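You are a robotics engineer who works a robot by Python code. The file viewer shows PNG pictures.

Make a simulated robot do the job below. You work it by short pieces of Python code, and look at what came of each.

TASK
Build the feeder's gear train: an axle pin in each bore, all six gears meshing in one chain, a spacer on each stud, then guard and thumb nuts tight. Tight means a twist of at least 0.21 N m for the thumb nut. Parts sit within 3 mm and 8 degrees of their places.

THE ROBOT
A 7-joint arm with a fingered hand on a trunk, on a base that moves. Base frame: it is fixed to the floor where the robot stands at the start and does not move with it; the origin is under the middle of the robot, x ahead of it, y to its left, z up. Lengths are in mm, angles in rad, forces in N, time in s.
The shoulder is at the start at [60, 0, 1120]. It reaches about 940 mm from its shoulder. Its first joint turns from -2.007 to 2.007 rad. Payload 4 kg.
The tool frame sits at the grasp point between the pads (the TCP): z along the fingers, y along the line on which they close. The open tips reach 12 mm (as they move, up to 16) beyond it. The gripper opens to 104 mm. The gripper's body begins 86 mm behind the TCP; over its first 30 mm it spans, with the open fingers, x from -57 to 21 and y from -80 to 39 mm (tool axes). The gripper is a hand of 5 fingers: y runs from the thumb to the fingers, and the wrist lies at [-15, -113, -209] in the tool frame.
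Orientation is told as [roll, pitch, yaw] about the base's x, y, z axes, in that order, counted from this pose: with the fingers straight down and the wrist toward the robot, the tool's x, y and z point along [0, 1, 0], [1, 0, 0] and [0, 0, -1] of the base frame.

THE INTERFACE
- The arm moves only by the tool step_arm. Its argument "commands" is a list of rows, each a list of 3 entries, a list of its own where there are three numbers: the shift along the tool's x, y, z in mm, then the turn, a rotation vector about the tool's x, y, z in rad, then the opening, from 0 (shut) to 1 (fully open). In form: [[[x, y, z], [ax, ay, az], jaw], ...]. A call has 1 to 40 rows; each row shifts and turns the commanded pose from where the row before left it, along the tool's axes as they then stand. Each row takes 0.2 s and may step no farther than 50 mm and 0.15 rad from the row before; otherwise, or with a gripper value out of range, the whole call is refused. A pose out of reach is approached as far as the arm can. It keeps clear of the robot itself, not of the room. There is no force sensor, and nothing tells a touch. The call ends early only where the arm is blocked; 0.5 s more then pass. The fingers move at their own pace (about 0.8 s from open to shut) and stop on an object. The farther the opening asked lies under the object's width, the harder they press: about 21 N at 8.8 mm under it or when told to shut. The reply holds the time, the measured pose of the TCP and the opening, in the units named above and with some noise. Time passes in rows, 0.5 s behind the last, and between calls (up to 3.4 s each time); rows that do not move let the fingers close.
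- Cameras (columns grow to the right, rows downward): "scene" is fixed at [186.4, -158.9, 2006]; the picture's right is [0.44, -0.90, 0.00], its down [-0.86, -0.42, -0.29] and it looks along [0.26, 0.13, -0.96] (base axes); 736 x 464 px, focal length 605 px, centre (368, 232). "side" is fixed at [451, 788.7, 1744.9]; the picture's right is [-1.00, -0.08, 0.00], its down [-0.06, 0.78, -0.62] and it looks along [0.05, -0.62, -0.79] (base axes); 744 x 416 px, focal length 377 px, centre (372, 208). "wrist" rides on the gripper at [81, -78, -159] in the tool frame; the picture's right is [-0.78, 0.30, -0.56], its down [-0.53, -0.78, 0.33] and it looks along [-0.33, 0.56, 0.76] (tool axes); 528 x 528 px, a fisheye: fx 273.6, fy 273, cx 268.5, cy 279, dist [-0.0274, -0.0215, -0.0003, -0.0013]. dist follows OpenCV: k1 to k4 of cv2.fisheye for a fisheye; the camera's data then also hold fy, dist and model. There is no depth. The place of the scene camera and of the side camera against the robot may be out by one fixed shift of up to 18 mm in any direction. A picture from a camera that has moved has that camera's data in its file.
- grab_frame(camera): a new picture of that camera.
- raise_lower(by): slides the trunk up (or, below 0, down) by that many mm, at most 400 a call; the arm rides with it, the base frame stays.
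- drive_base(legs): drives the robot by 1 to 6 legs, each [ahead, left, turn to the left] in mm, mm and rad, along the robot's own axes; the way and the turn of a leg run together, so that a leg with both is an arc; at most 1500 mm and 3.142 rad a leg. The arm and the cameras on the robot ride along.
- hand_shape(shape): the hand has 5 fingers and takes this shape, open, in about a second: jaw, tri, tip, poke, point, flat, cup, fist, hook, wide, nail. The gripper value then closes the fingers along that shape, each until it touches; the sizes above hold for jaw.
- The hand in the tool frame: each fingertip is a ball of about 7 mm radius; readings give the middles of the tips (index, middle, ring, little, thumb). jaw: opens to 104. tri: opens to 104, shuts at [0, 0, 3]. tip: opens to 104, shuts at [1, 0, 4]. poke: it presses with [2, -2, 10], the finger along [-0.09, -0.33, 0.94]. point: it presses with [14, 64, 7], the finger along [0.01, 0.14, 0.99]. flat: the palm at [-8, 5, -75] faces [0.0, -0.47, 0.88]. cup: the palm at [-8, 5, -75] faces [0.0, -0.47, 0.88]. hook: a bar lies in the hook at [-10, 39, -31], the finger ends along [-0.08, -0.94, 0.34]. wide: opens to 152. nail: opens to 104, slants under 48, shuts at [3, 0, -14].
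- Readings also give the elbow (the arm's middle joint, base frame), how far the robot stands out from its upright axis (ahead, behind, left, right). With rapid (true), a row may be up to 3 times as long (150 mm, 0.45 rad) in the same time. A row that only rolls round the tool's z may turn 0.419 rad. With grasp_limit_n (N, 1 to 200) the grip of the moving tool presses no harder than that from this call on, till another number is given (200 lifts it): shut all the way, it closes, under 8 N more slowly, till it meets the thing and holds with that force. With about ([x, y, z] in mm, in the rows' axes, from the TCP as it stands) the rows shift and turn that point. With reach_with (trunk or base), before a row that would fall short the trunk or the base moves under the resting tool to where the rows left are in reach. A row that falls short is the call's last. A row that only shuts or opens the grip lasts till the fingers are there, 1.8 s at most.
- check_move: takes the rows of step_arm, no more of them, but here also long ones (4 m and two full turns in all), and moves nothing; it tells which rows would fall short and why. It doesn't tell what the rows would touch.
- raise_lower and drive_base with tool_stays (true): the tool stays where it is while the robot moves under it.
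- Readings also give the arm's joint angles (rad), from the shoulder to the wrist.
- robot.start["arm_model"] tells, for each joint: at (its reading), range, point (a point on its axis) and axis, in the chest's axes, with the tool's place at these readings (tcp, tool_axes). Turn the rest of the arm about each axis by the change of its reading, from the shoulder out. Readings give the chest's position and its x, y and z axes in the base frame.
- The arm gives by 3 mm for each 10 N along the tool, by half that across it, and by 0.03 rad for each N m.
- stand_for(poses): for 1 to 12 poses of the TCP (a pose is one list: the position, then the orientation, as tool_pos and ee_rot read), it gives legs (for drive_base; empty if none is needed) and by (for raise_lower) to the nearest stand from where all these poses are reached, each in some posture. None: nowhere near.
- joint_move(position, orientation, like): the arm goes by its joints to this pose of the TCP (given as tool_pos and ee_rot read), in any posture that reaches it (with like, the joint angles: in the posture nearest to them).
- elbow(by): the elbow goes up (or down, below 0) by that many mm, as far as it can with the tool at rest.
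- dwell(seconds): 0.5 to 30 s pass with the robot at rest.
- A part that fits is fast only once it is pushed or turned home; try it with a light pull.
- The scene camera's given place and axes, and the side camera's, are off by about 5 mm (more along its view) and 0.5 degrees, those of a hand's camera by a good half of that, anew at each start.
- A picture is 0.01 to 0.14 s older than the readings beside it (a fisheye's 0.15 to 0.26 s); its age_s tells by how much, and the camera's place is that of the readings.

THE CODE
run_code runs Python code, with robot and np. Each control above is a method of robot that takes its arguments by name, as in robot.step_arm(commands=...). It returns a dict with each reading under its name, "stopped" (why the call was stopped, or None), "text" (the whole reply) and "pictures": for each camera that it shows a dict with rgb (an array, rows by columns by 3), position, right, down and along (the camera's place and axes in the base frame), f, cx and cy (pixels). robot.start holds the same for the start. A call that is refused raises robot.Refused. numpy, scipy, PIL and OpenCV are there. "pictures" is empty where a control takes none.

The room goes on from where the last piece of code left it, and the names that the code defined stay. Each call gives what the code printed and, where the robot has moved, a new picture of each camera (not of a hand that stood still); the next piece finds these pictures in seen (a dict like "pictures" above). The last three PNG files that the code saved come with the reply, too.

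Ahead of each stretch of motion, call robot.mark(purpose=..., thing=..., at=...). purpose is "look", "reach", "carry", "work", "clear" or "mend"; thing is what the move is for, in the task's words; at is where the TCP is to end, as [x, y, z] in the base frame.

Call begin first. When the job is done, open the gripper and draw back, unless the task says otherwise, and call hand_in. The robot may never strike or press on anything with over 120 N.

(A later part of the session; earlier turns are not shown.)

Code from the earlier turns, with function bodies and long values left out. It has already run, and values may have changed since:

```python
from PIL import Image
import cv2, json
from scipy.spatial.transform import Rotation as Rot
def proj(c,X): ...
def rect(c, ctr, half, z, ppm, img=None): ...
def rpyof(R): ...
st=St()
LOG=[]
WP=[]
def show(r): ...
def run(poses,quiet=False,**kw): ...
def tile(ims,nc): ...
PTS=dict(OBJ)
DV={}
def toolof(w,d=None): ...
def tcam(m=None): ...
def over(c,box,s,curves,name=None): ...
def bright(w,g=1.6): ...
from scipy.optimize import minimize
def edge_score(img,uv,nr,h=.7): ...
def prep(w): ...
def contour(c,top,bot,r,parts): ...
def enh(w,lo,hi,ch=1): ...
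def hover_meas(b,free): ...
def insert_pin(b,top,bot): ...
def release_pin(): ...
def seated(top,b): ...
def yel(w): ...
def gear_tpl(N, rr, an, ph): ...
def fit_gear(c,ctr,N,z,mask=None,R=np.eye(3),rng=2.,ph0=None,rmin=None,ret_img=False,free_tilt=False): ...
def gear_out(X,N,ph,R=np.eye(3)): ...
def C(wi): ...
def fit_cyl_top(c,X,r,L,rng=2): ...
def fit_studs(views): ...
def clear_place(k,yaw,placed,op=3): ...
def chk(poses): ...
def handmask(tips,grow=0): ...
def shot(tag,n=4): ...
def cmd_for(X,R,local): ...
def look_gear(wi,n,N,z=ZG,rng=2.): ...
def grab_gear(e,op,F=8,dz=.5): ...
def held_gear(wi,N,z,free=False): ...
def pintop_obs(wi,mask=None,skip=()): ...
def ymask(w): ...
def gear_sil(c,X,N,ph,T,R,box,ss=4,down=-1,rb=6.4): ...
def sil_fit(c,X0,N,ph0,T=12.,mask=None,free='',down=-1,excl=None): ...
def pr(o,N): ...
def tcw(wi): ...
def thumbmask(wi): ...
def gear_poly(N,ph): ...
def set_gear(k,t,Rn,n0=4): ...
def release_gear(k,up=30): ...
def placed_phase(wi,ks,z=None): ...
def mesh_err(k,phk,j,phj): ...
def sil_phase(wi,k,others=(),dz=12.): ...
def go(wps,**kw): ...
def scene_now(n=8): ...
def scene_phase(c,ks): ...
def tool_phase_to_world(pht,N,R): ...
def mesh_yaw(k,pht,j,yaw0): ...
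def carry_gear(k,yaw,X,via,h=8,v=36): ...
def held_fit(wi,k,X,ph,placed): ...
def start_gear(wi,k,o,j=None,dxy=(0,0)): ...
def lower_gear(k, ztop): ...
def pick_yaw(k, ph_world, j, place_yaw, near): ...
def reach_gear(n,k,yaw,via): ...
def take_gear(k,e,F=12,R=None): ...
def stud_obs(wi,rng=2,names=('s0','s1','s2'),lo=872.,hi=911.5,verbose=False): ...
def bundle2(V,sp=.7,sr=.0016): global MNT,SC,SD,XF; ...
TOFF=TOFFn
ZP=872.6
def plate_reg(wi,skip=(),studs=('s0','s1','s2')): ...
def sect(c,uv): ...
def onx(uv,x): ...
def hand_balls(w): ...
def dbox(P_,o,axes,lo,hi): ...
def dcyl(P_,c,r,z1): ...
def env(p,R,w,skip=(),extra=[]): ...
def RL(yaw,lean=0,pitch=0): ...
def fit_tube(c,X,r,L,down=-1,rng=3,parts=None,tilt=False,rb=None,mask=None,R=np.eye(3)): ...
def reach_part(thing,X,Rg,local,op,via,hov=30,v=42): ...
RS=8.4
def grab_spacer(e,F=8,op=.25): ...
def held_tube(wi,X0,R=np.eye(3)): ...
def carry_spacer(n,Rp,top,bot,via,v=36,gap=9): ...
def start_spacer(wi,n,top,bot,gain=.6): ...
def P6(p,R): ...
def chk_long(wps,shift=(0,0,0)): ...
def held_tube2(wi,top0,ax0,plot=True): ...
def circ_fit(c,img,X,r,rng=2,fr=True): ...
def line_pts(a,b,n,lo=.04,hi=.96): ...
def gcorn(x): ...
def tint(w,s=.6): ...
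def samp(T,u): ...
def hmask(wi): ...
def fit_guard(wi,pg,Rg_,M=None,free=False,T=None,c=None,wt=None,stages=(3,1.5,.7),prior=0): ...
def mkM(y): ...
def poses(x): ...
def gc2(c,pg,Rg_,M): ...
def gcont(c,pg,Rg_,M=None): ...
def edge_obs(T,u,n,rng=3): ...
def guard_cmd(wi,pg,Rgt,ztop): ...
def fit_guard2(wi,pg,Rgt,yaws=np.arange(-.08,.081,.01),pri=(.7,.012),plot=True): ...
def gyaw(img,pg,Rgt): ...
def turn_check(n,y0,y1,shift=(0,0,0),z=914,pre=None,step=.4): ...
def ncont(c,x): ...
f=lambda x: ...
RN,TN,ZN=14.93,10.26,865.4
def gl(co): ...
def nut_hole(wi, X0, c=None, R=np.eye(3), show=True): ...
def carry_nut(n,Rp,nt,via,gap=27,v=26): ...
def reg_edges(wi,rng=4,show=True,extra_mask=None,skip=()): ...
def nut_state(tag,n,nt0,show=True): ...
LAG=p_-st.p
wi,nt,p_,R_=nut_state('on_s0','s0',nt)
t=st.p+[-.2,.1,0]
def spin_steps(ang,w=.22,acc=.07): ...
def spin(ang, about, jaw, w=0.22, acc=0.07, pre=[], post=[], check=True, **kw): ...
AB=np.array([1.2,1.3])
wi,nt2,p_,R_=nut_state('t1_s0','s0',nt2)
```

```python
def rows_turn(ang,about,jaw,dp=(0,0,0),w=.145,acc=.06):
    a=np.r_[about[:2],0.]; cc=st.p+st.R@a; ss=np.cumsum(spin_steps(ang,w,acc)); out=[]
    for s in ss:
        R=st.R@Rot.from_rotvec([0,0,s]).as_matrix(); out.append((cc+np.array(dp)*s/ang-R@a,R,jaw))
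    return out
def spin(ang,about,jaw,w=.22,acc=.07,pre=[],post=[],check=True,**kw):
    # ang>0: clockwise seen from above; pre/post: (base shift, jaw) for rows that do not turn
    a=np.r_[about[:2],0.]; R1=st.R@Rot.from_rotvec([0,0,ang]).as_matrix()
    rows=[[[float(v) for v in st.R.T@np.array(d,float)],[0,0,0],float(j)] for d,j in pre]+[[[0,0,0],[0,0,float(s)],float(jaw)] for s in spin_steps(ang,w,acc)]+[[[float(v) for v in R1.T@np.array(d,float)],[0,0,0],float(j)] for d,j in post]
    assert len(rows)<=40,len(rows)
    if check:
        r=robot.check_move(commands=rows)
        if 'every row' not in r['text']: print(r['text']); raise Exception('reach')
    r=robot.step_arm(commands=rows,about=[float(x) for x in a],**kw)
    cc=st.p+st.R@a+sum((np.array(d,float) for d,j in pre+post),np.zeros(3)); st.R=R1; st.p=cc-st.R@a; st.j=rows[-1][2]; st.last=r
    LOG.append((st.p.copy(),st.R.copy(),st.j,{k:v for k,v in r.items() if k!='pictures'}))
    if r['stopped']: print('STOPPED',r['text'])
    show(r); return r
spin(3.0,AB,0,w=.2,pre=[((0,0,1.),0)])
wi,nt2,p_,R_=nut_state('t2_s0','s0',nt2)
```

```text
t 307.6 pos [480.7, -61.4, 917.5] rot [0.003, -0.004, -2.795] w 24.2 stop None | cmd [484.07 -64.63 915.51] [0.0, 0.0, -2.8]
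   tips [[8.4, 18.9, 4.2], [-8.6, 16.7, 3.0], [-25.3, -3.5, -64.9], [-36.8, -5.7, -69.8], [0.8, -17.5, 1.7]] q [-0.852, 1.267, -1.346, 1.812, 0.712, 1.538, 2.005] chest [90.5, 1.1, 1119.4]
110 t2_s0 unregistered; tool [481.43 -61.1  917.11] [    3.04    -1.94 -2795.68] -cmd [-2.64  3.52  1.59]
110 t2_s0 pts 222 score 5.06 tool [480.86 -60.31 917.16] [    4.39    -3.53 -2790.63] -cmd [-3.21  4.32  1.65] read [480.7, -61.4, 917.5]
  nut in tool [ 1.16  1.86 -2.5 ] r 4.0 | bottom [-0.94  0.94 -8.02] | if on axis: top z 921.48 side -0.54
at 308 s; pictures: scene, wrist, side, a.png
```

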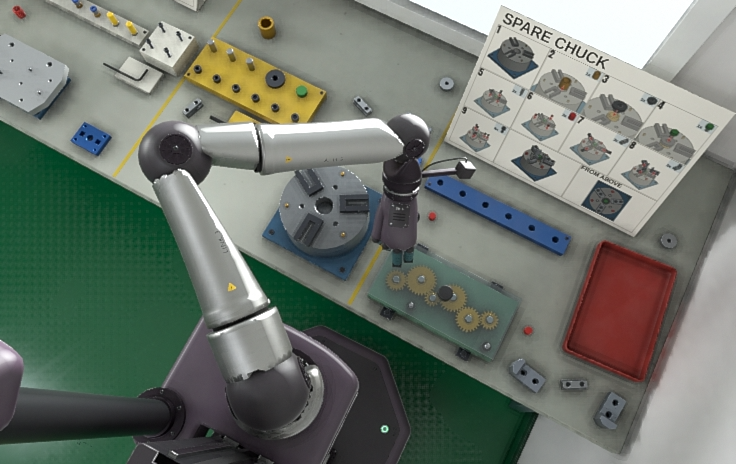

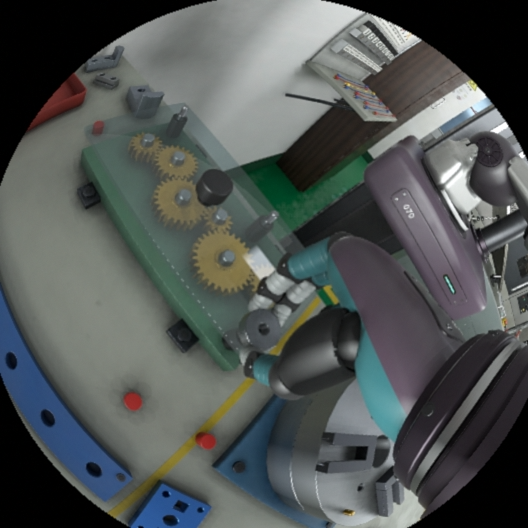

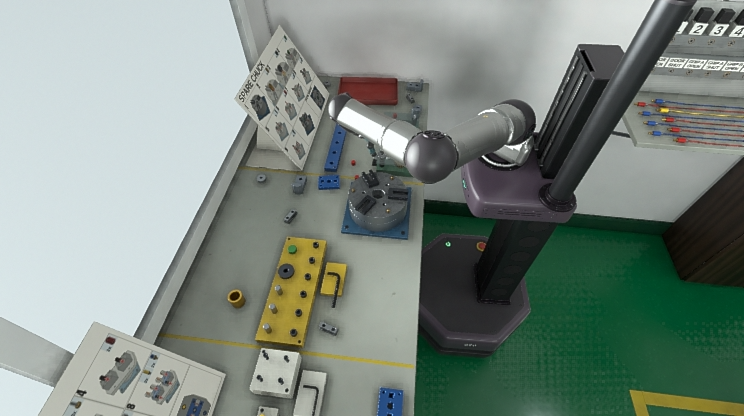

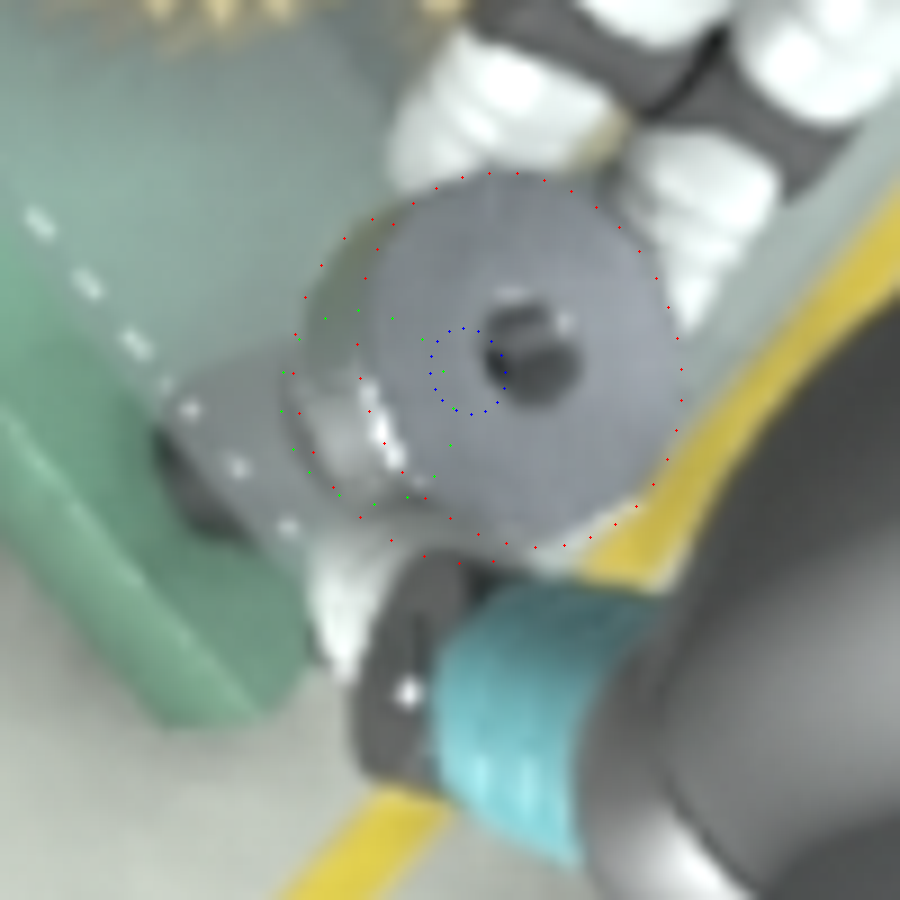

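```python
print(st.last["joints allow a turn about the tool's z of"],st.last['elbow'])
def nut_z(wi,n,z0,show=True,skip_free=False):
    # nut taken as centred on the stud; fits its top height, with a small free shift of the camera tied by the spacer
    w=WP[wi]; img=prep(w); X=PTS['m'+n][:2]; c0=C(wi); m=np.ones((528,528),np.uint8)
    for k in (0,1,4):
        tt=np.array(w['read']['fingertips'][k])+TOFF; u=proj(tcam(),tt);u2=proj(tcam(),tt+[0,-8 if k==4 else 8,-30])
        if k==4: cv2.line(m,(int(u[0]),int(u[1])),(int(u2[0]),int(u2[1])),0,25)
    def cont(x):
        t=np.r_[X+x[1:3],x[0]]; a=contour(c0,t,t-[0,0,TN],RN-.15,[('t',-180,174,48),('s+',.2,.8,3),('s-',.2,.8,3),('b',10,170,20)]); 
        return a
    u,_=cont(np.array([z0,0,0])); ok=m[u[:,1].astype(int),u[:,0].astype(int)]>0
    d=np.r_[X,z0]-c0['position']; sd=np.array([-d[1],d[0]])/np.hypot(d[0],d[1])
    f=lambda y:-edge_score(img,*[q[ok] for q in cont(np.r_[y[0],sd*y[1]])]).mean()
    g=min((f([z,s]),z,s) for z in np.arange(z0-4,z0+4,.4) for s in np.arange(-1.5,1.6,.5)); y0=np.array(g[1:])
    s=minimize(f,y0,method='Nelder-Mead',options=dict(xatol=.01,fatol=1e-4,initial_simplex=y0+np.array([[0,0],[.3,0],[0,.3]]))); y=s.x
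    # spacer foot, as a local reference
    def sc(y): 
        dd=np.r_[sd*y[1],y[0]]; return contour(c0,np.r_[X,897.]+dd,np.r_[X,ZP]+dd,RS-.1,[('s+',.05,.4,4),('s-',.05,.4,4),('b',10,170,14)])
    u2,_=sc([0,0]); ok2=m[u2[:,1].astype(int),u2[:,0].astype(int)]>0
    f2=lambda y:-edge_score(img,*[q[ok2] for q in sc(y)]).mean()
    y0=np.array(min((f2([a,b]),a,b) for a in np.arange(-2.5,2.6,.5) for b in np.arange(-1.5,1.6,.5))[1:]); y2=minimize(f2,y0,method='Nelder-Mead',options=dict(xatol=.01,fatol=1e-4,initial_simplex=y0+np.array([[0,0],[.3,0],[0,.3]]))).x
    p_,R_=toolof(w,DV[wi]); print(wi,w['tag'],'yaw',round(rpyof(R_)[2],2),'nut top',y.round(2),'spacer foot',y2.round(2),'in tool',R_.T@(np.r_[X+sd*y[1],y[0]]-p_))
    im=over(bright(c0,1.5),(215,295,295,375),7,[(cont(np.r_[y[0],sd*y[1]])[0][ok],(255,0,0)),(sc(y2)[0][ok2],(0,255,0))])
    return y[0],im
ims=[nut_z(w,'s0',922.5)[1] for w in (107,108,109,110)]
spin(-5.0,AB,.42,w=.33,acc=.1,pre=[((0,0,0),.42),((0,0,1.2),.42)],post=[((0,0,1.),.42)])
wi=shot('back_s0',6); p_,R_=toolof(WP[wi],DV[wi]); DV[wi][:3]+=.6*(st.p+LAG-p_)*[1,1,0]; reg_edges(wi,2.4,show=False,skip=('s0',))
z,im=nut_z(wi,'s0',922); ims.append(im); Image.fromarray(tile(ims+[im*0],3) if False else np.vstack([np.hstack(ims[:3]),np.hstack(ims[3:]+[im*0])])).save('a.png')
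print(st.last["joints allow a turn about the tool's z of"],st.last['elbow'])
```

```text
[1.396, -6.283] [368.9, 250.3, 1224.7]
107 on_s0 yaw 2.19 nut top [923.24  -0.34] spacer foot [-1.11 -0.27] in tool [ 1.41  1.38 -2.06]
108 on2_s0 yaw 2.19 nut top [923.76  -0.17] spacer foot [-0.88 -0.41] in tool [ 1.59  1.58 -4.92]
109 t1_s0 yaw 0.2 nut top [922.77  -0.79] spacer foot [0.09 0.56] in tool [ 1.29  0.36 -4.68]
110 t2_s0 yaw -2.79 nut top [923.06  -0.19] spacer foot [-2.46 -0.2 ] in tool [ 2.31  1.24 -5.88]
t 313.2 pos [480.1, -65.0, 917.2] rot [0.001, -0.001, 2.198] w 44.0 stop None | cmd [484.98 -66.54 917.71] [0.0, 0.0, 2.2]
   tips [[9.0, 28.5, 3.9], [-8.7, 29.5, 5.0], [-24.8, -6.7, -55.3], [-35.7, -8.1, -61.8], [0.4, -30.7, 3.9]] q [0.042, 0.689, -0.393, 1.798, -2.581, -1.356, 0.208] chest [90.9, 0.8, 1120.0]
111 back_s0 unregistered; tool [482.49 -65.21 918.35] [   2.9    -1.14 2199.26] -cmd [-2.5   1.33  0.64]
111 back_s0 pts 154 score 5.49 tool [481.53 -63.23 918.09] [   1.59   -3.27 2193.65] -cmd [-3.45  3.31  0.38] read [480.1, -65.0, 917.2]
111 back_s0 yaw 2.19 nut top [923.04   0.41] spacer foot [-1.43 -0.3 ] in tool [ 1.09  1.11 -4.94]
[6.283, -3.491] [371.6, -7.8, 1387.8]
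at 313 s; pictures: scene, wrist, side, a.png
```

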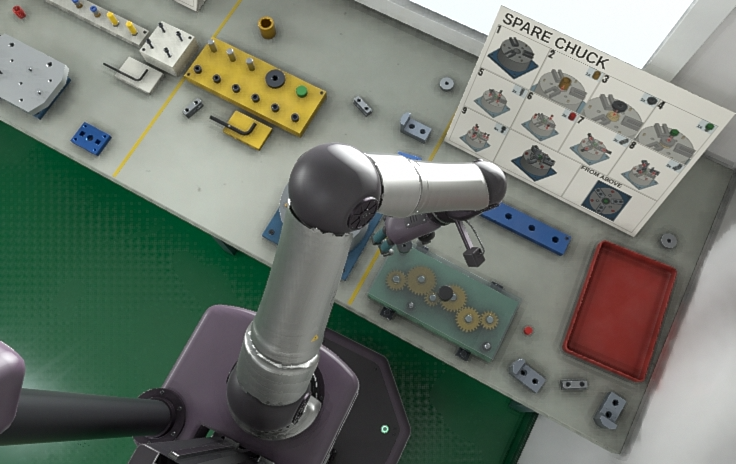

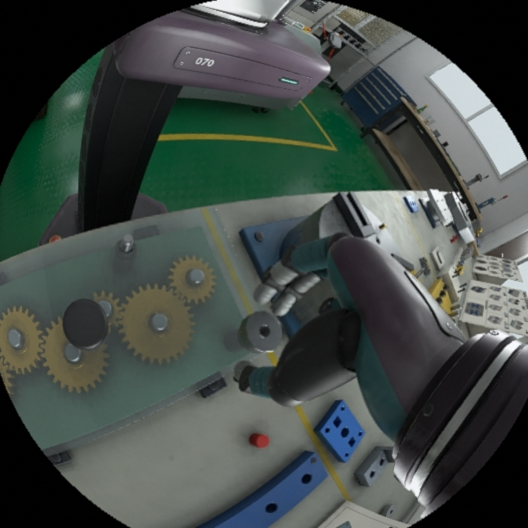

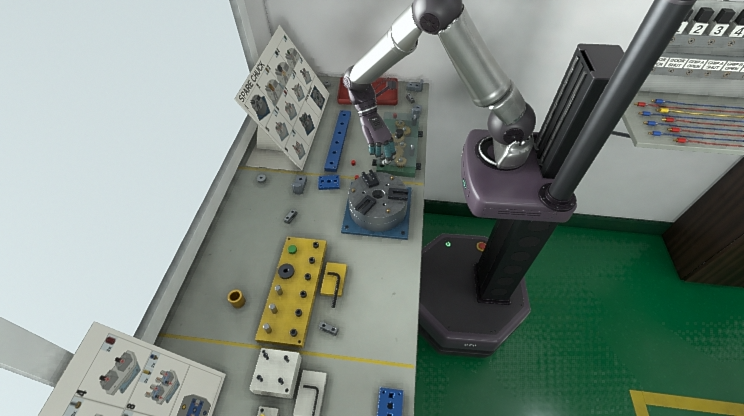

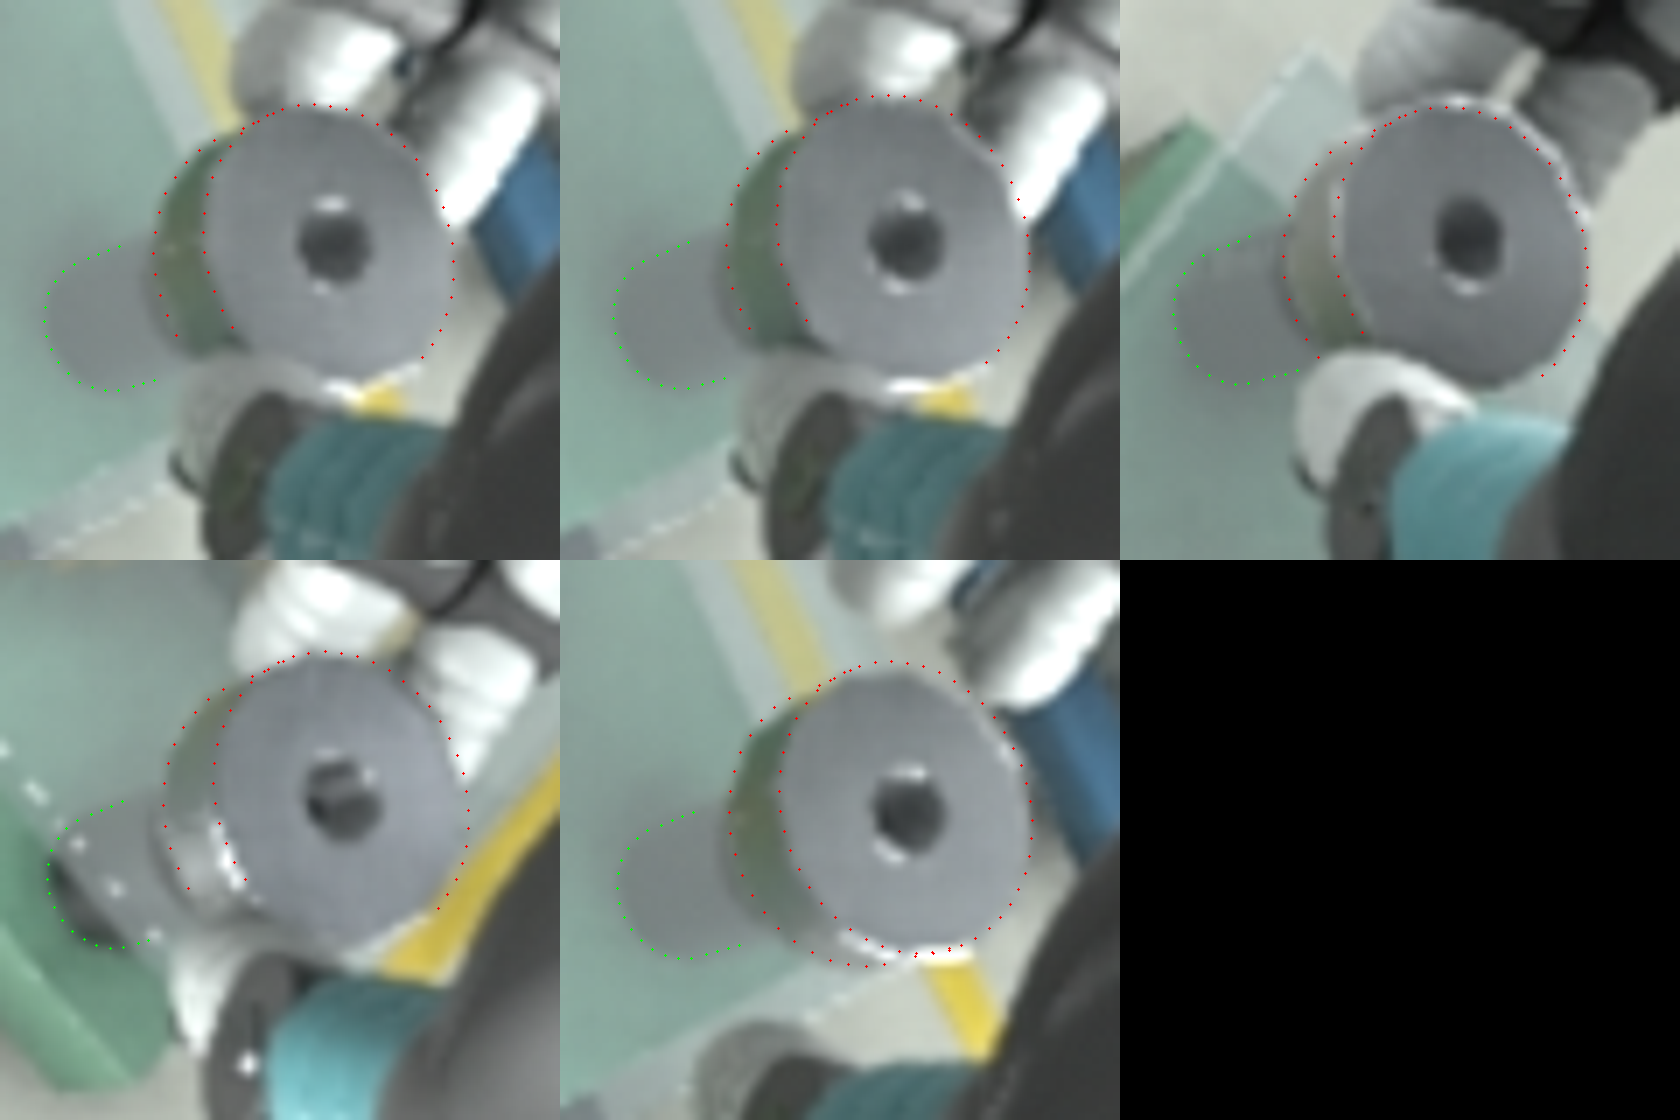

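```python
def patch_shift(wa,wb,ctr,z,half,mask=None,ppm=4,rng=3):
    # shift of a feature at height z between two registered views, in mm
    A=rect(C(wa),ctr,half,z,ppm,img=WP[wa]['f32']).astype(float); 
    def f(d):
        B=rect(C(wb),np.array(ctr[:2])+d,half,z,ppm,img=WP[wb]['f32']).astype(float); a=(A-A[mask].mean(0))[mask]; b=(B-B[mask].mean(0))[mask]; return -(a*b).sum()/np.sqrt((a*a).sum()*(b*b).sum())
    s=minimize(f,[0,0],method='Nelder-Mead',options=dict(xatol=.01,initial_simplex=[[0,0],[.5,0],[0,.5]])); return s.x,-s.fun
S=np.r_[PTS['ms0'][:2],0]; a=(np.arange(160)+.5)/4-20; AX,AY=np.meshgrid(-a,-a,indexing='ij'); rr=np.hypot(AX,AY)
d=S[:2]-C(108)['position'][:2]; d/=np.linalg.norm(d); print('view dir',d)
tow=-(AX*d[0]+AY*d[1])
for wa in (107,108):
    for nm,z,mk in [('hole',923.4,rr<7),('rim',923.4,(rr>11)&(rr<18)&(tow>6)),('foot',ZP,(rr>4)&(rr<13)&(tow>0))]:
        s,q=patch_shift(wa,111,S,z,20,mk); print(wa,nm,'along view',round(s@d,2),'side',round(s@[-d[1],d[0]],2),round(q,3))
ims=[np.clip(rect(C(w),S,28,923.4,9,img=WP[w]['f32'])*1.5,0,255).astype(np.uint8) for w in (107,108,111)]
Image.fromarray(np.hstack(ims)).save('a.png')
```

```text
view dir [0.17 0.99]
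107 hole along view -0.73 side -0.06 0.959
107 rim along view -0.91 side 0.18 0.676
107 foot along view -0.06 side 0.14 0.988
108 hole along view -0.86 side 0.26 0.967
108 rim along view -0.81 side 0.44 0.813
108 foot along view -0.1 side 0.45 0.99
at 313 s; pictures: a.png
```

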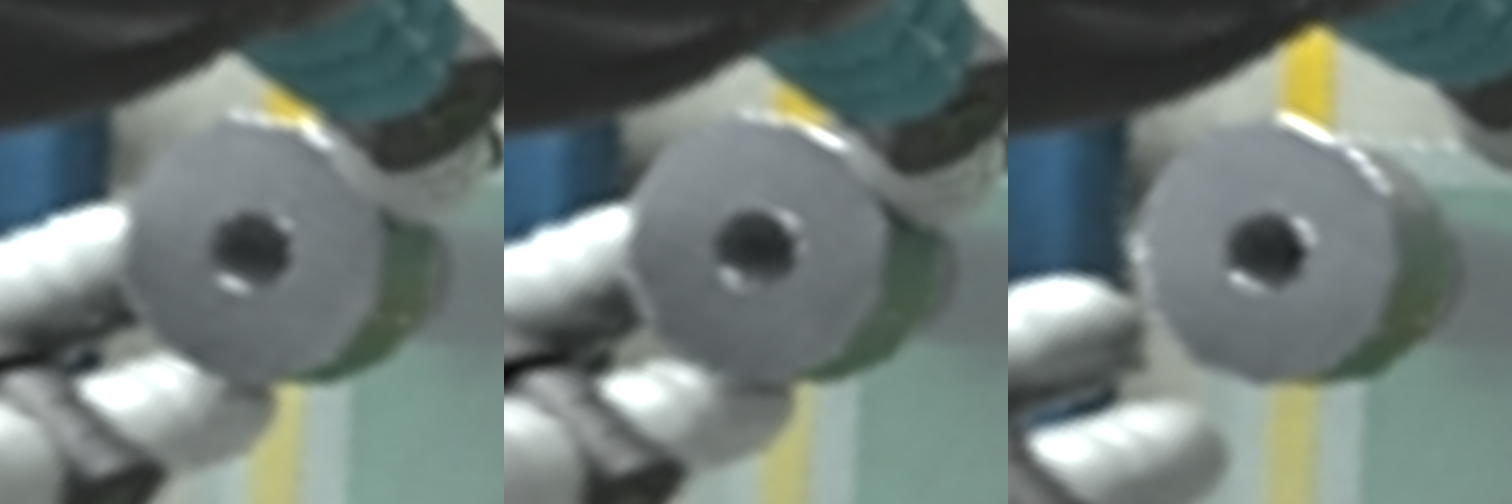

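```python
Z0=(0,0,0)
def look_nut(tag,n,z0):
    wi=shot(tag,6); p_,R_=toolof(WP[wi],DV[wi])
    if not np.any(DV[wi]): DV[wi][:3]+=.6*(st.p+LAG-p_)*[1,1,0]
    reg_edges(wi,2.4,show=False,skip=(n,)); z,im=nut_z(wi,n,z0); return wi,z,im
def sunk(wa,wb,n,z):
    S=np.r_[PTS['m'+n][:2],0]; d=S[:2]-C(wa)['position'][:2]; sl=np.linalg.norm(d)/(C(wa)['position'][2]-z); d/=np.linalg.norm(d); tow=-(AX*d[0]+AY*d[1])
    s1,q1=patch_shift(wa,wb,S,z,20,rr<7); s2,q2=patch_shift(wa,wb,S,ZP,20,(rr>4)&(rr<13)&(tow>0)); v=-(s1-s2*.8)@d/sl
    print('sunk',wa,wb,round(v,2),'mm',round(q1,2),round(q2,2)); return v
robot.mark(purpose='work',thing='thumb nut',at=[480.4,-63.,917.])
spin(5.1,AB,0,w=.28,acc=.09,pre=[((0,0,1.3),.33),(Z0,0),(Z0,0)],post=[(Z0,0),(Z0,.42)],grasp_limit_n=14)
spin(-6.2,AB,.42,w=.38,acc=.13,post=[((0,0,-1.1),.42)])
wi,z,im=look_nut('back2_s0','s0',921.5); Image.fromarray(im).save('a.png'); print(st.last['elbow'])
```

```text
t 321.2 pos [481.5, -63.2, 919.1] rot [0.005, -0.001, -2.904] w 44.0 stop None | cmd [484.22 -64.72 919.01] [0.0, 0.0, -2.9]
   tips [[7.8, 29.0, 2.8], [-9.7, 28.4, 3.9], [-24.9, -7.1, -56.0], [-35.7, -8.1, -61.8], [0.4, -30.7, 3.9]] q [-0.813, 1.258, -1.34, 1.792, 0.724, 1.585, 2.08] chest [90.0, 1.4, 1118.3]
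t 325.9 pos [481.3, -62.8, 918.7] rot [-0.002, -0.007, -2.985] w 44.0 stop None | cmd [484.34 -64.81 917.91] [0.0, 0.0, -2.983]
   tips [[7.8, 29.0, 2.8], [-9.2, 28.6, 4.1], [-24.9, -7.1, -56.0], [-35.7, -8.1, -61.8], [0.4, -30.7, 3.9]] q [-0.518, 0.838, -0.799, 1.777, -2.827, -1.382, -0.595] chest [90.0, 1.2, 1118.3]
112 back2_s0 unregistered; tool [481.39 -61.84 920.2 ] [   -3.29    -7.99 -2984.95] -cmd [-2.96  2.96  2.28]
112 back2_s0 pts 230 score 4.94 tool [478.84 -61.01 918.01] [    0.96   -10.08 -2987.4 ] -cmd [-5.5   3.79  0.09] read [481.3, -62.8, 918.7]
112 back2_s0 yaw -2.99 nut top [922.6    0.12] spacer foot [3.03 0.99] in tool [ 2.34 -1.12 -4.61]
[372.6, 126.1, 1352.6]
at 326 s; pictures: scene, wrist, side, a.png
```

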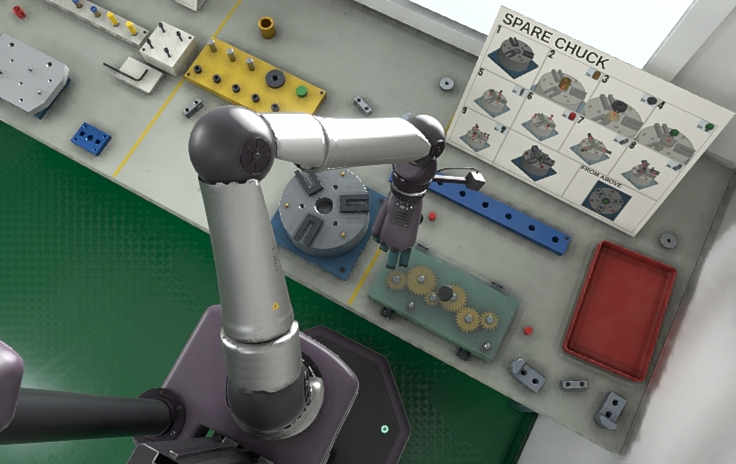

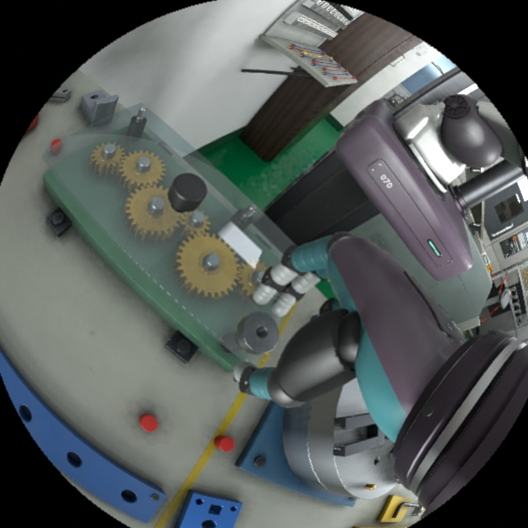

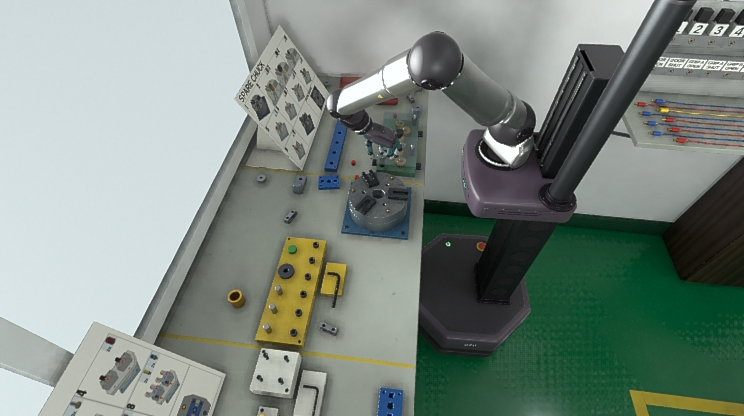

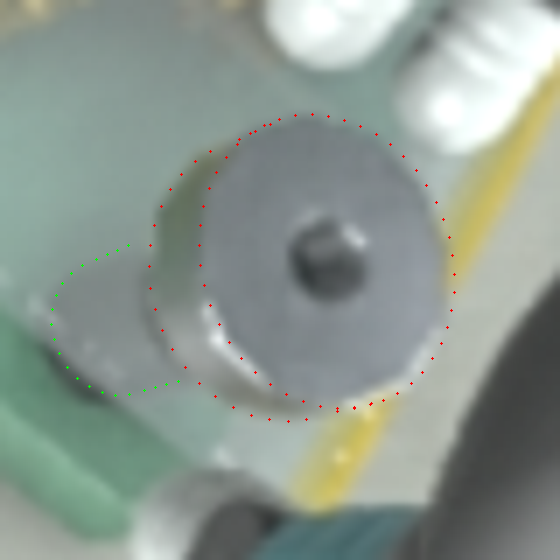

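```python
wi=shot('back2b_s0',8); reg_edges(wi,3.2,show=True,skip=('s0',)); z,im=nut_z(wi,'s0',921.5)
sunk(110,wi,'s0',922.4)
ims=[np.clip(rect(C(w),S,40,922.4,7,img=WP[w]['f32'])*1.5,0,255).astype(np.uint8) for w in (110,112,wi)]
Image.fromarray(np.hstack(ims)).save('a.png')
```

```text
113 back2b_s0 unregistered; tool [481.39 -61.84 920.2 ] [   -3.29    -7.99 -2984.95] -cmd [-2.96  2.96  2.28]
113 back2b_s0 pts 230 score 5.0 tool [478.88 -60.95 918.01] [    1.12   -10.8  -2987.19] -cmd [-5.46  3.85  0.09] read [481.3, -62.8, 918.7]
113 back2b_s0 yaw -2.99 nut top [922.61   0.04] spacer foot [3.02 0.96] in tool [ 2.34 -1.12 -4.61]
sunk 110 113 -0.42 mm 0.93 0.91
at 326 s; pictures: b.png, a.png
```

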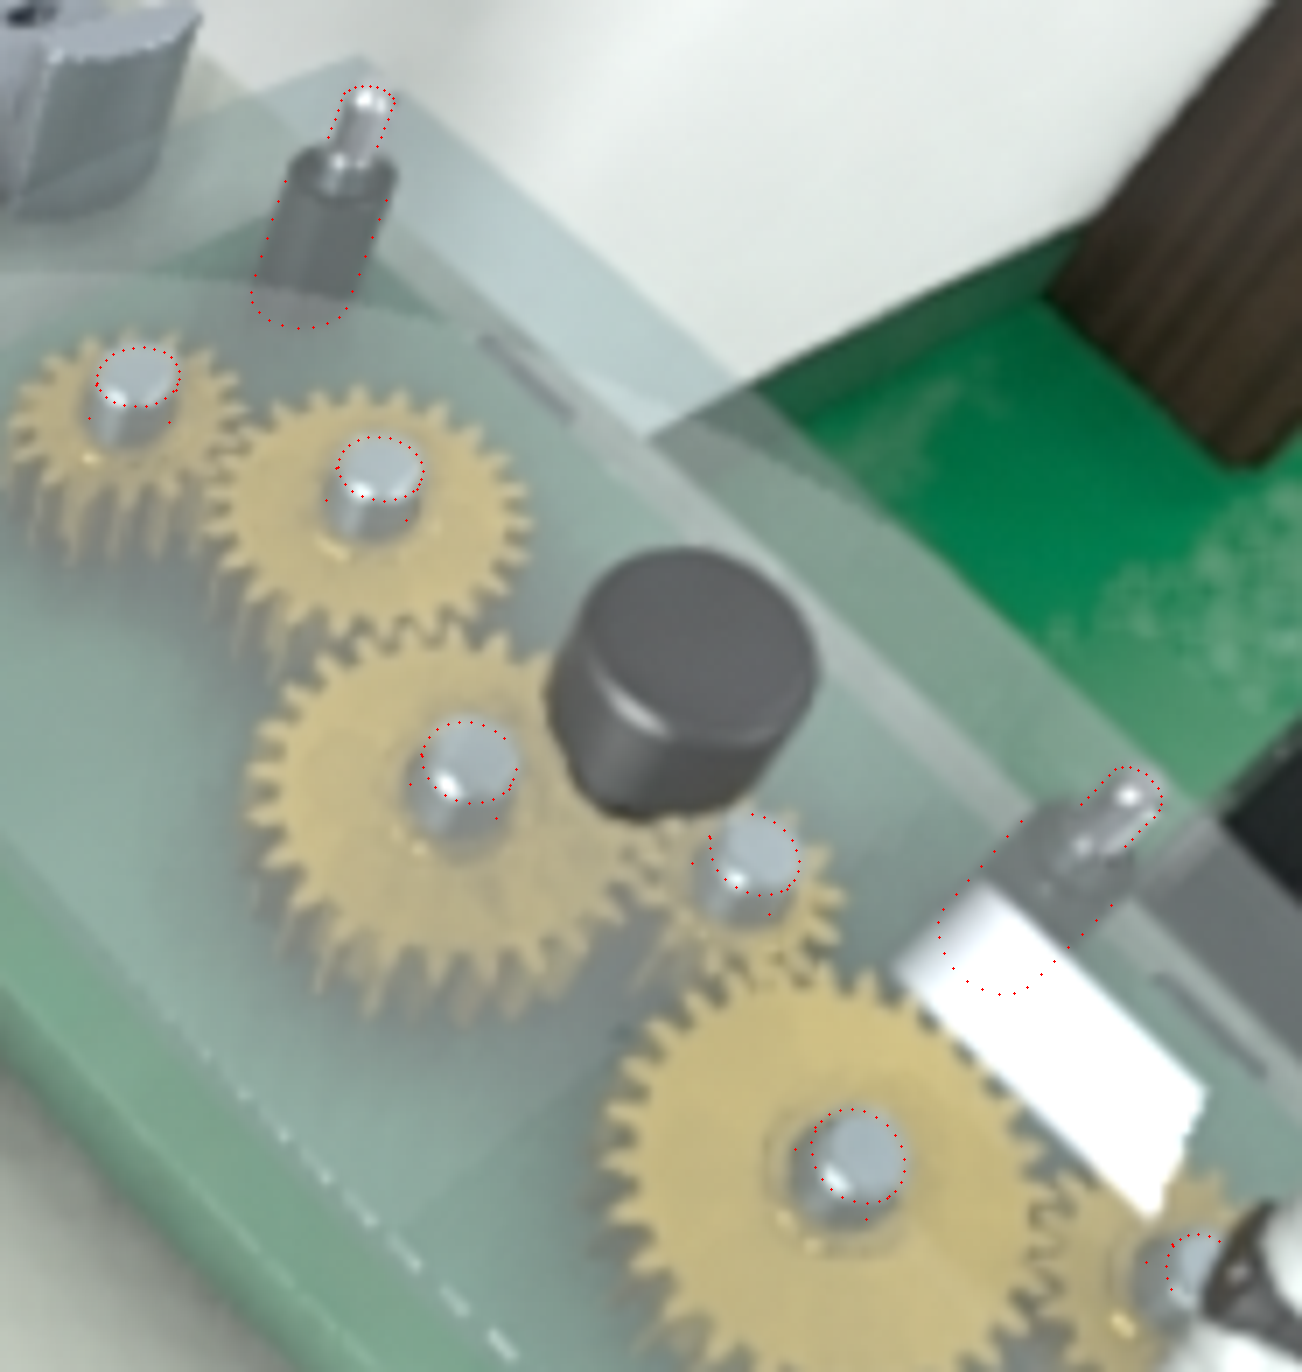

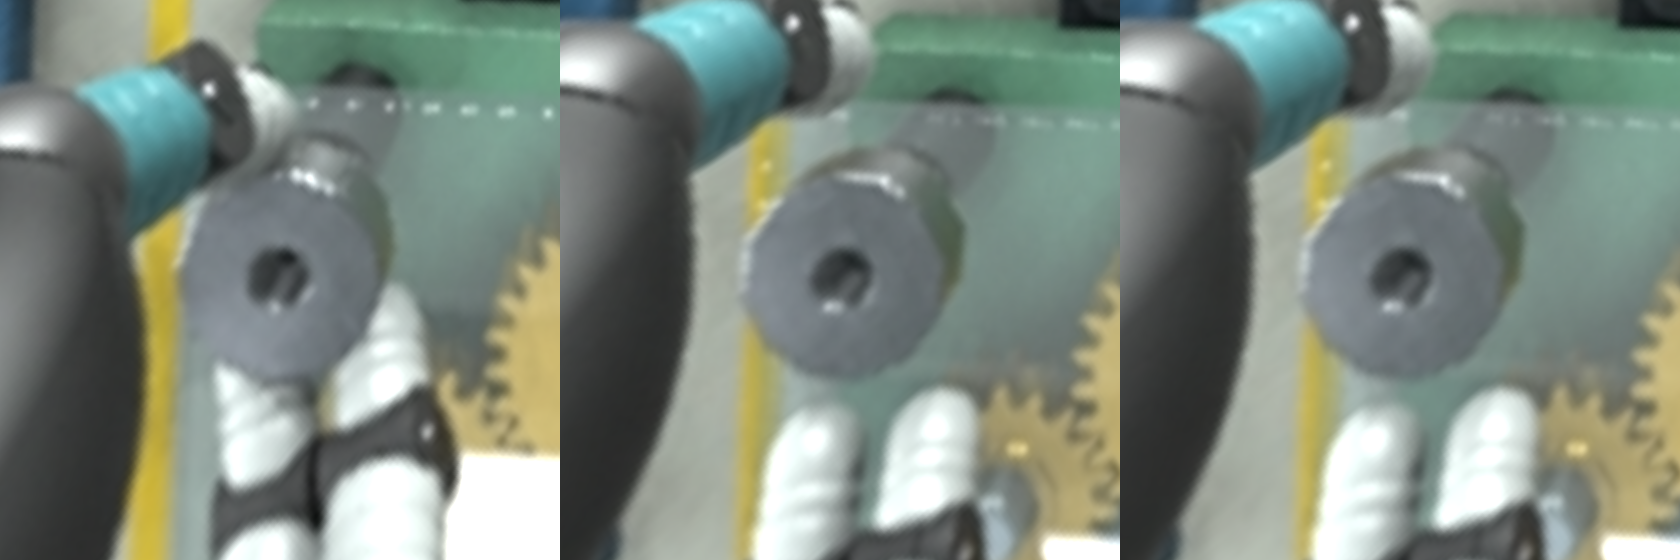

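```python
REFW=wi
spin(6.2,AB,0,w=.28,acc=.09,pre=[(Z0,.33),(Z0,0),(Z0,0)],post=[(Z0,0),(Z0,.42)])
spin(-6.2,AB,.42,w=.38,acc=.1,post=[((0,0,-1.2),.42),(Z0,.42)])
wi,z,im=look_nut('back3_s0','s0',920.5); sunk(REFW,wi,'s0',921.4)
ims=[np.clip(rect(C(w),S,40,921.4,7,img=WP[w]['f32'])*1.5,0,255).astype(np.uint8) for w in (REFW,wi)]
Image.fromarray(np.hstack(ims+[im])).save('a.png')
```

```text
t 334.2 pos [480.4, -62.0, 918.1] rot [0.0, 0.0, -2.904] w 45.1 stop None | cmd [484.22 -64.72 917.91] [0.0, 0.0, -2.9]
   tips [[8.6, 29.2, 3.3], [-9.2, 28.6, 4.1], [-24.9, -7.1, -56.0], [-37.0, -8.1, -61.7], [0.4, -30.7, 3.9]] q [-0.607, 0.885, -0.901, 1.792, 0.356, 1.37, 2.435] chest [89.9, 1.1, 1118.7]
t 338.9 pos [480.1, -62.9, 917.2] rot [0.001, -0.005, -2.985] w 45.1 stop None | cmd [484.34 -64.81 916.71] [0.0, 0.0, -2.983]
   tips [[8.6, 29.2, 3.3], [-7.7, 28.8, 3.9], [-25.0, -6.7, -55.2], [-38.0, -8.0, -60.8], [0.4, -30.7, 3.9]] q [-0.654, 0.979, -1.025, 1.78, -2.655, -1.442, -0.759] chest [91.5, 0.1, 1120.3]
114 back3_s0 unregistered; tool [481.72 -63.98 917.93] [   -0.98    -4.48 -2985.3 ] -cmd [-2.63  0.82  1.22]
114 back3_s0 pts 228 score 5.02 tool [479.99 -61.36 916.68] [    4.13    -7.39 -2989.69] -cmd [-4.35  3.44 -0.03] read [480.1, -62.9, 917.2]
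114 back3_s0 yaw -2.99 nut top [920.51   0.14] spacer foot [3.01 0.8 ] in tool [ 1.85 -0.05 -3.82]
sunk 113 114 1.8 mm 0.97 0.97
at 339 s; pictures: scene, wrist, side, a.png
```

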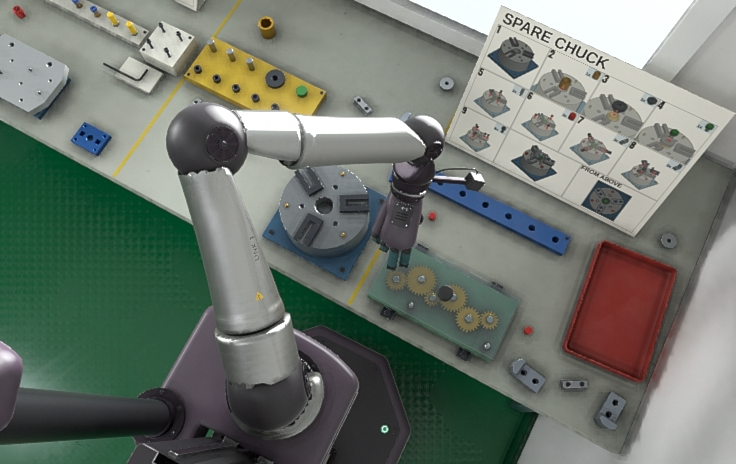

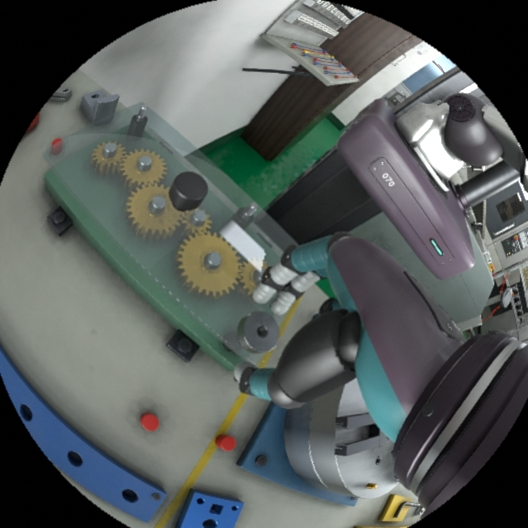

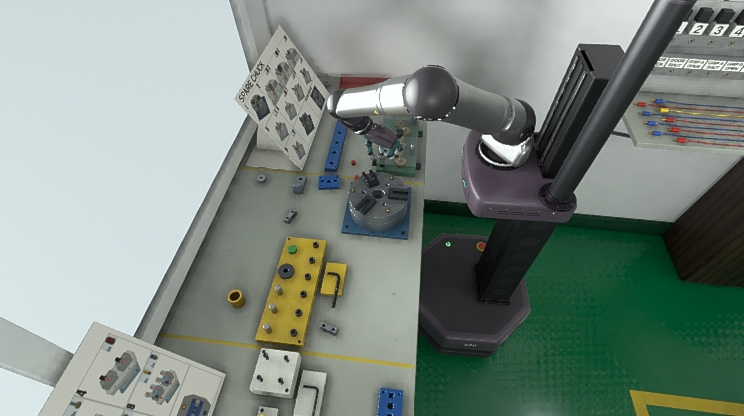

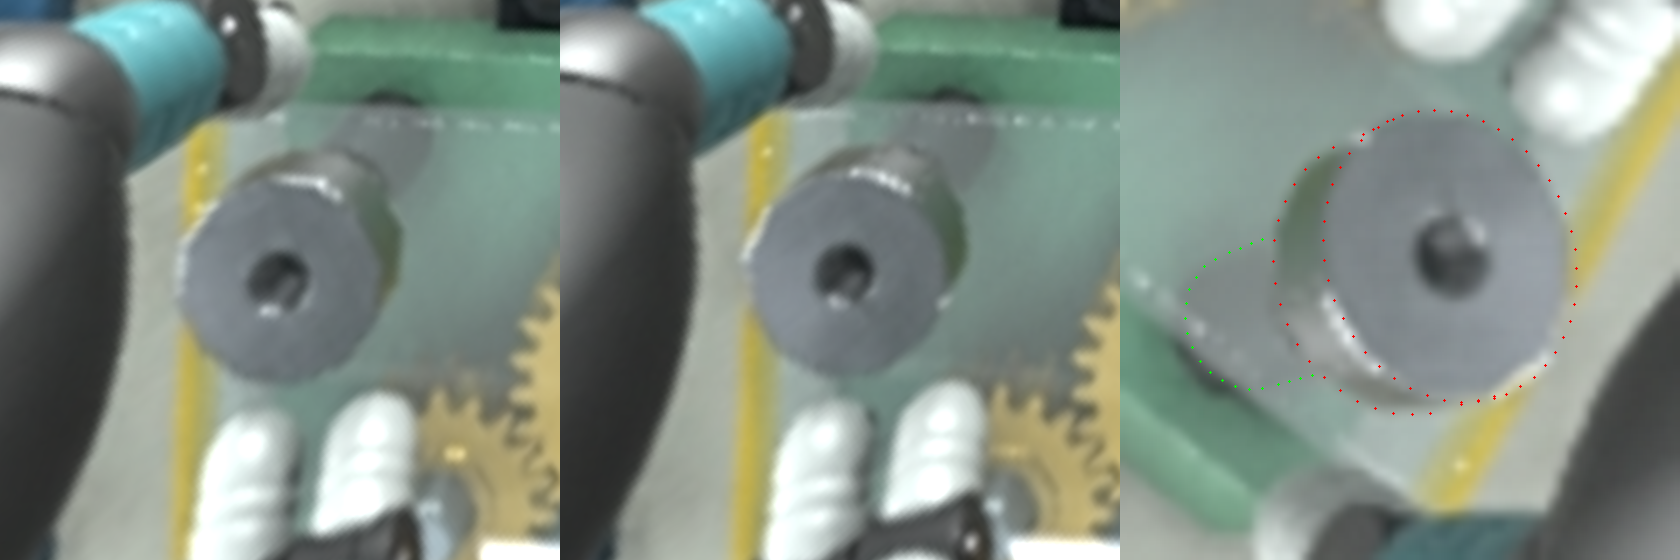

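```python
def facet(wi,top=None,show=True):
    # orientation (mod 30 deg) of the 12-sided rim in the tool frame
    w=WP[wi]; c=tcw(wi); img=prep(w)
    if top is None: top=np.array([1.2,1.,-3.5])
    m=np.ones((528,528),np.uint8); tt=np.array(w['read']['fingertips'][4])+TOFF; u=proj(tcam(),tt);u2=proj(tcam(),tt+[0,-8,-30]); cv2.line(m,(int(u[0]),int(u[1])),(int(u2[0]),int(u2[1])),0,23)
    a=np.radians(np.arange(0,360,3.)); n3=np.c_[np.cos(a),np.sin(a),0*a]; camd=c['position'][:2]-top[:2]; camd/=np.linalg.norm(camd); near=n3[:,:2]@camd
    def pts(x,r):
        X=np.vstack([top+[x[0],x[1],0]+n3*r[:,None],(top+[x[0],x[1],TN+x[3]]+n3*r[:,None])[near>.3]]); N=np.vstack([n3,n3[near>.3]]); u=proj(c,X); tn=proj(c,X+.1*np.cross(N,[0,0,1]))-u; tn/=np.linalg.norm(tn,axis=1)[:,None]; return u,np.c_[tn[:,1],-tn[:,0]]
    def rad(th,r0): return r0*np.cos(np.pi/12)/np.cos((a-th)%(np.pi/6)-np.pi/12)/0.9773
    u,_=pts([0,0,0,0],np.full(len(a),RN)); ok=m[u[:,1].astype(int),u[:,0].astype(int)]>0
    f0=lambda x:-edge_score(img,*[q[ok] for q in pts(x,np.full(len(a),RN+x[2]))]).mean()+.05*x[3]**2
    x0=np.array(min((f0([p,q,0,0]),p,q) for p in np.arange(-3,3.1,.6) for q in np.arange(-3,3.1,.6))[1:]+(0,0)); x=minimize(f0,x0,method='Nelder-Mead',options=dict(xatol=.01,fatol=1e-4,initial_simplex=x0+np.vstack([np.zeros(4),np.eye(4)*.3]))).x
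    # radial offset of the edge at each angle, then its 12th harmonic
    ds=np.arange(-.9,.91,.06); E=np.stack([edge_score(img,*pts(x,np.full(len(a),RN+x[2]+d)),h=.6) for d in ds],1); k=E.argmax(1); off=ds[k]; good=ok&(k>0)&(k<len(ds)-1); wt=(E.max(1)-E.min(1))*good
    aa=np.r_[a,a[near>.3]]; from scipy.ndimage import uniform_filter1d
    z=np.sum(wt*(off-np.sum(wt*off)/wt.sum())*np.exp(12j*aa))/wt.sum()*2; th=np.angle(z)/12%(np.pi/6)
    print(wi,w['tag'],'centre',(top[:2]+x[:2]).round(2),'r',round(RN+x[2],2),'facet deg',round(np.degrees(th),1),'amp',round(abs(z),2),'world',round(np.degrees(rpyof(w['cmd'][1])[2]-th)%30,1))
    return np.degrees(th),over(bright(c,1.5),(228,297,296,365),8,[(pts(x,rad(th,RN+x[2]))[0][ok],(255,0,0))] if show else [])
for w in range(104,115): facet(w)
t=st.p.copy(); run([(t,st.R,.33),(t,st.R,0),(t,st.R,0),(t,st.R,0)],grasp_limit_n=200)
wa=shot('g4_s0',8); _,ia=facet(wa)
spin(3.0,AB,0,w=.24,acc=.08)
wb=shot('t4_s0',8); _,ib=facet(wb)
Image.fromarray(np.hstack([ia,ib])).save('a.png')
```

```text
104 grip_n0 centre [0.99 1.46] r 14.72 facet deg 24.6 amp 0.09 world 11.4
105 hov_s0 centre [1.02 1.01] r 14.72 facet deg 27.0 amp 0.2 world 9.1
106 low_s0 centre [1.97 1.46] r 14.54 facet deg 25.9 amp 0.09 world 10.1
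107 on_s0 centre [2.21 0.92] r 14.51 facet deg 19.7 amp 0.07 world 16.4
108 on2_s0 centre [0.84 2.31] r 14.76 facet deg 29.5 amp 0.17 world 6.6
109 t1_s0 centre [0.53 3.  ] r 14.72 facet deg 25.8 amp 0.16 world 15.7
110 t2_s0 centre [0.99 2.43] r 14.91 facet deg 25.6 amp 0.2 world 24.0
111 back_s0 centre [0.27 1.54] r 14.62 facet deg 10.9 amp 0.18 world 25.1
112 back2_s0 centre [ 2.43 -0.58] r 14.28 facet deg 27.4 amp 0.19 world 11.7
113 back2b_s0 centre [ 2.44 -0.58] r 14.28 facet deg 27.6 amp 0.2 world 11.5
114 back3_s0 centre [ 1.6  -0.05] r 14.64 facet deg 17.6 amp 0.07 world 21.5
t 341.2 pos [480.1, -62.8, 916.8] rot [0.001, -0.005, -2.985] w 19.8 stop None | cmd [484.34 -64.81 916.71] [0.0, 0.0, -2.983]
   tips [[8.6, 16.3, 3.7], [-9.2, 14.8, 2.9], [-24.9, -6.5, -60.2], [-35.9, -7.6, -67.3], [-1.1, -18.9, 2.3]] q [-0.654, 0.981, -1.025, 1.778, -2.655, -1.442, -0.757] chest [91.4, 0.2, 1120.3]
115 g4_s0 unregistered; tool [481.72 -63.93 917.58] [   -0.38    -5.76 -2985.1 ] -cmd [-2.63  0.88  0.87]
115 g4_s0 centre [1.96 0.04] r 14.29 facet deg 19.8 amp 0.17 world 19.3
t 344.8 pos [480.6, -64.7, 916.3] rot [0.003, -0.002, 0.293] w 19.8 stop None | cmd [482.36 -67.73 916.71] [0.0, 0.0, 0.3]
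   tips [[6.4, 17.9, 3.7], [-9.2, 14.8, 2.9], [-24.5, -3.5, -65.1], [-37.1, -4.8, -70.2], [0.8, -18.3, 2.3]] q [-0.635, 0.867, -1.279, 2.405, -1.243, -1.185, 0.951] chest [93.1, 0.5, 1119.5]
116 t4_s0 n 27 tool [481.29 -65.08 916.59] [ -0.34  -1.46 298.69] -cmd [-1.07  2.65 -0.13] d [ 0.97 -0.14  0.04] [-1.38 -0.11  4.54] rms 0.06
116 t4_s0 centre [2.83 0.18] r 14.88 facet deg 23.7 amp 0.07 world 23.5
at 345 s; pictures: scene, wrist, side, a.png
```

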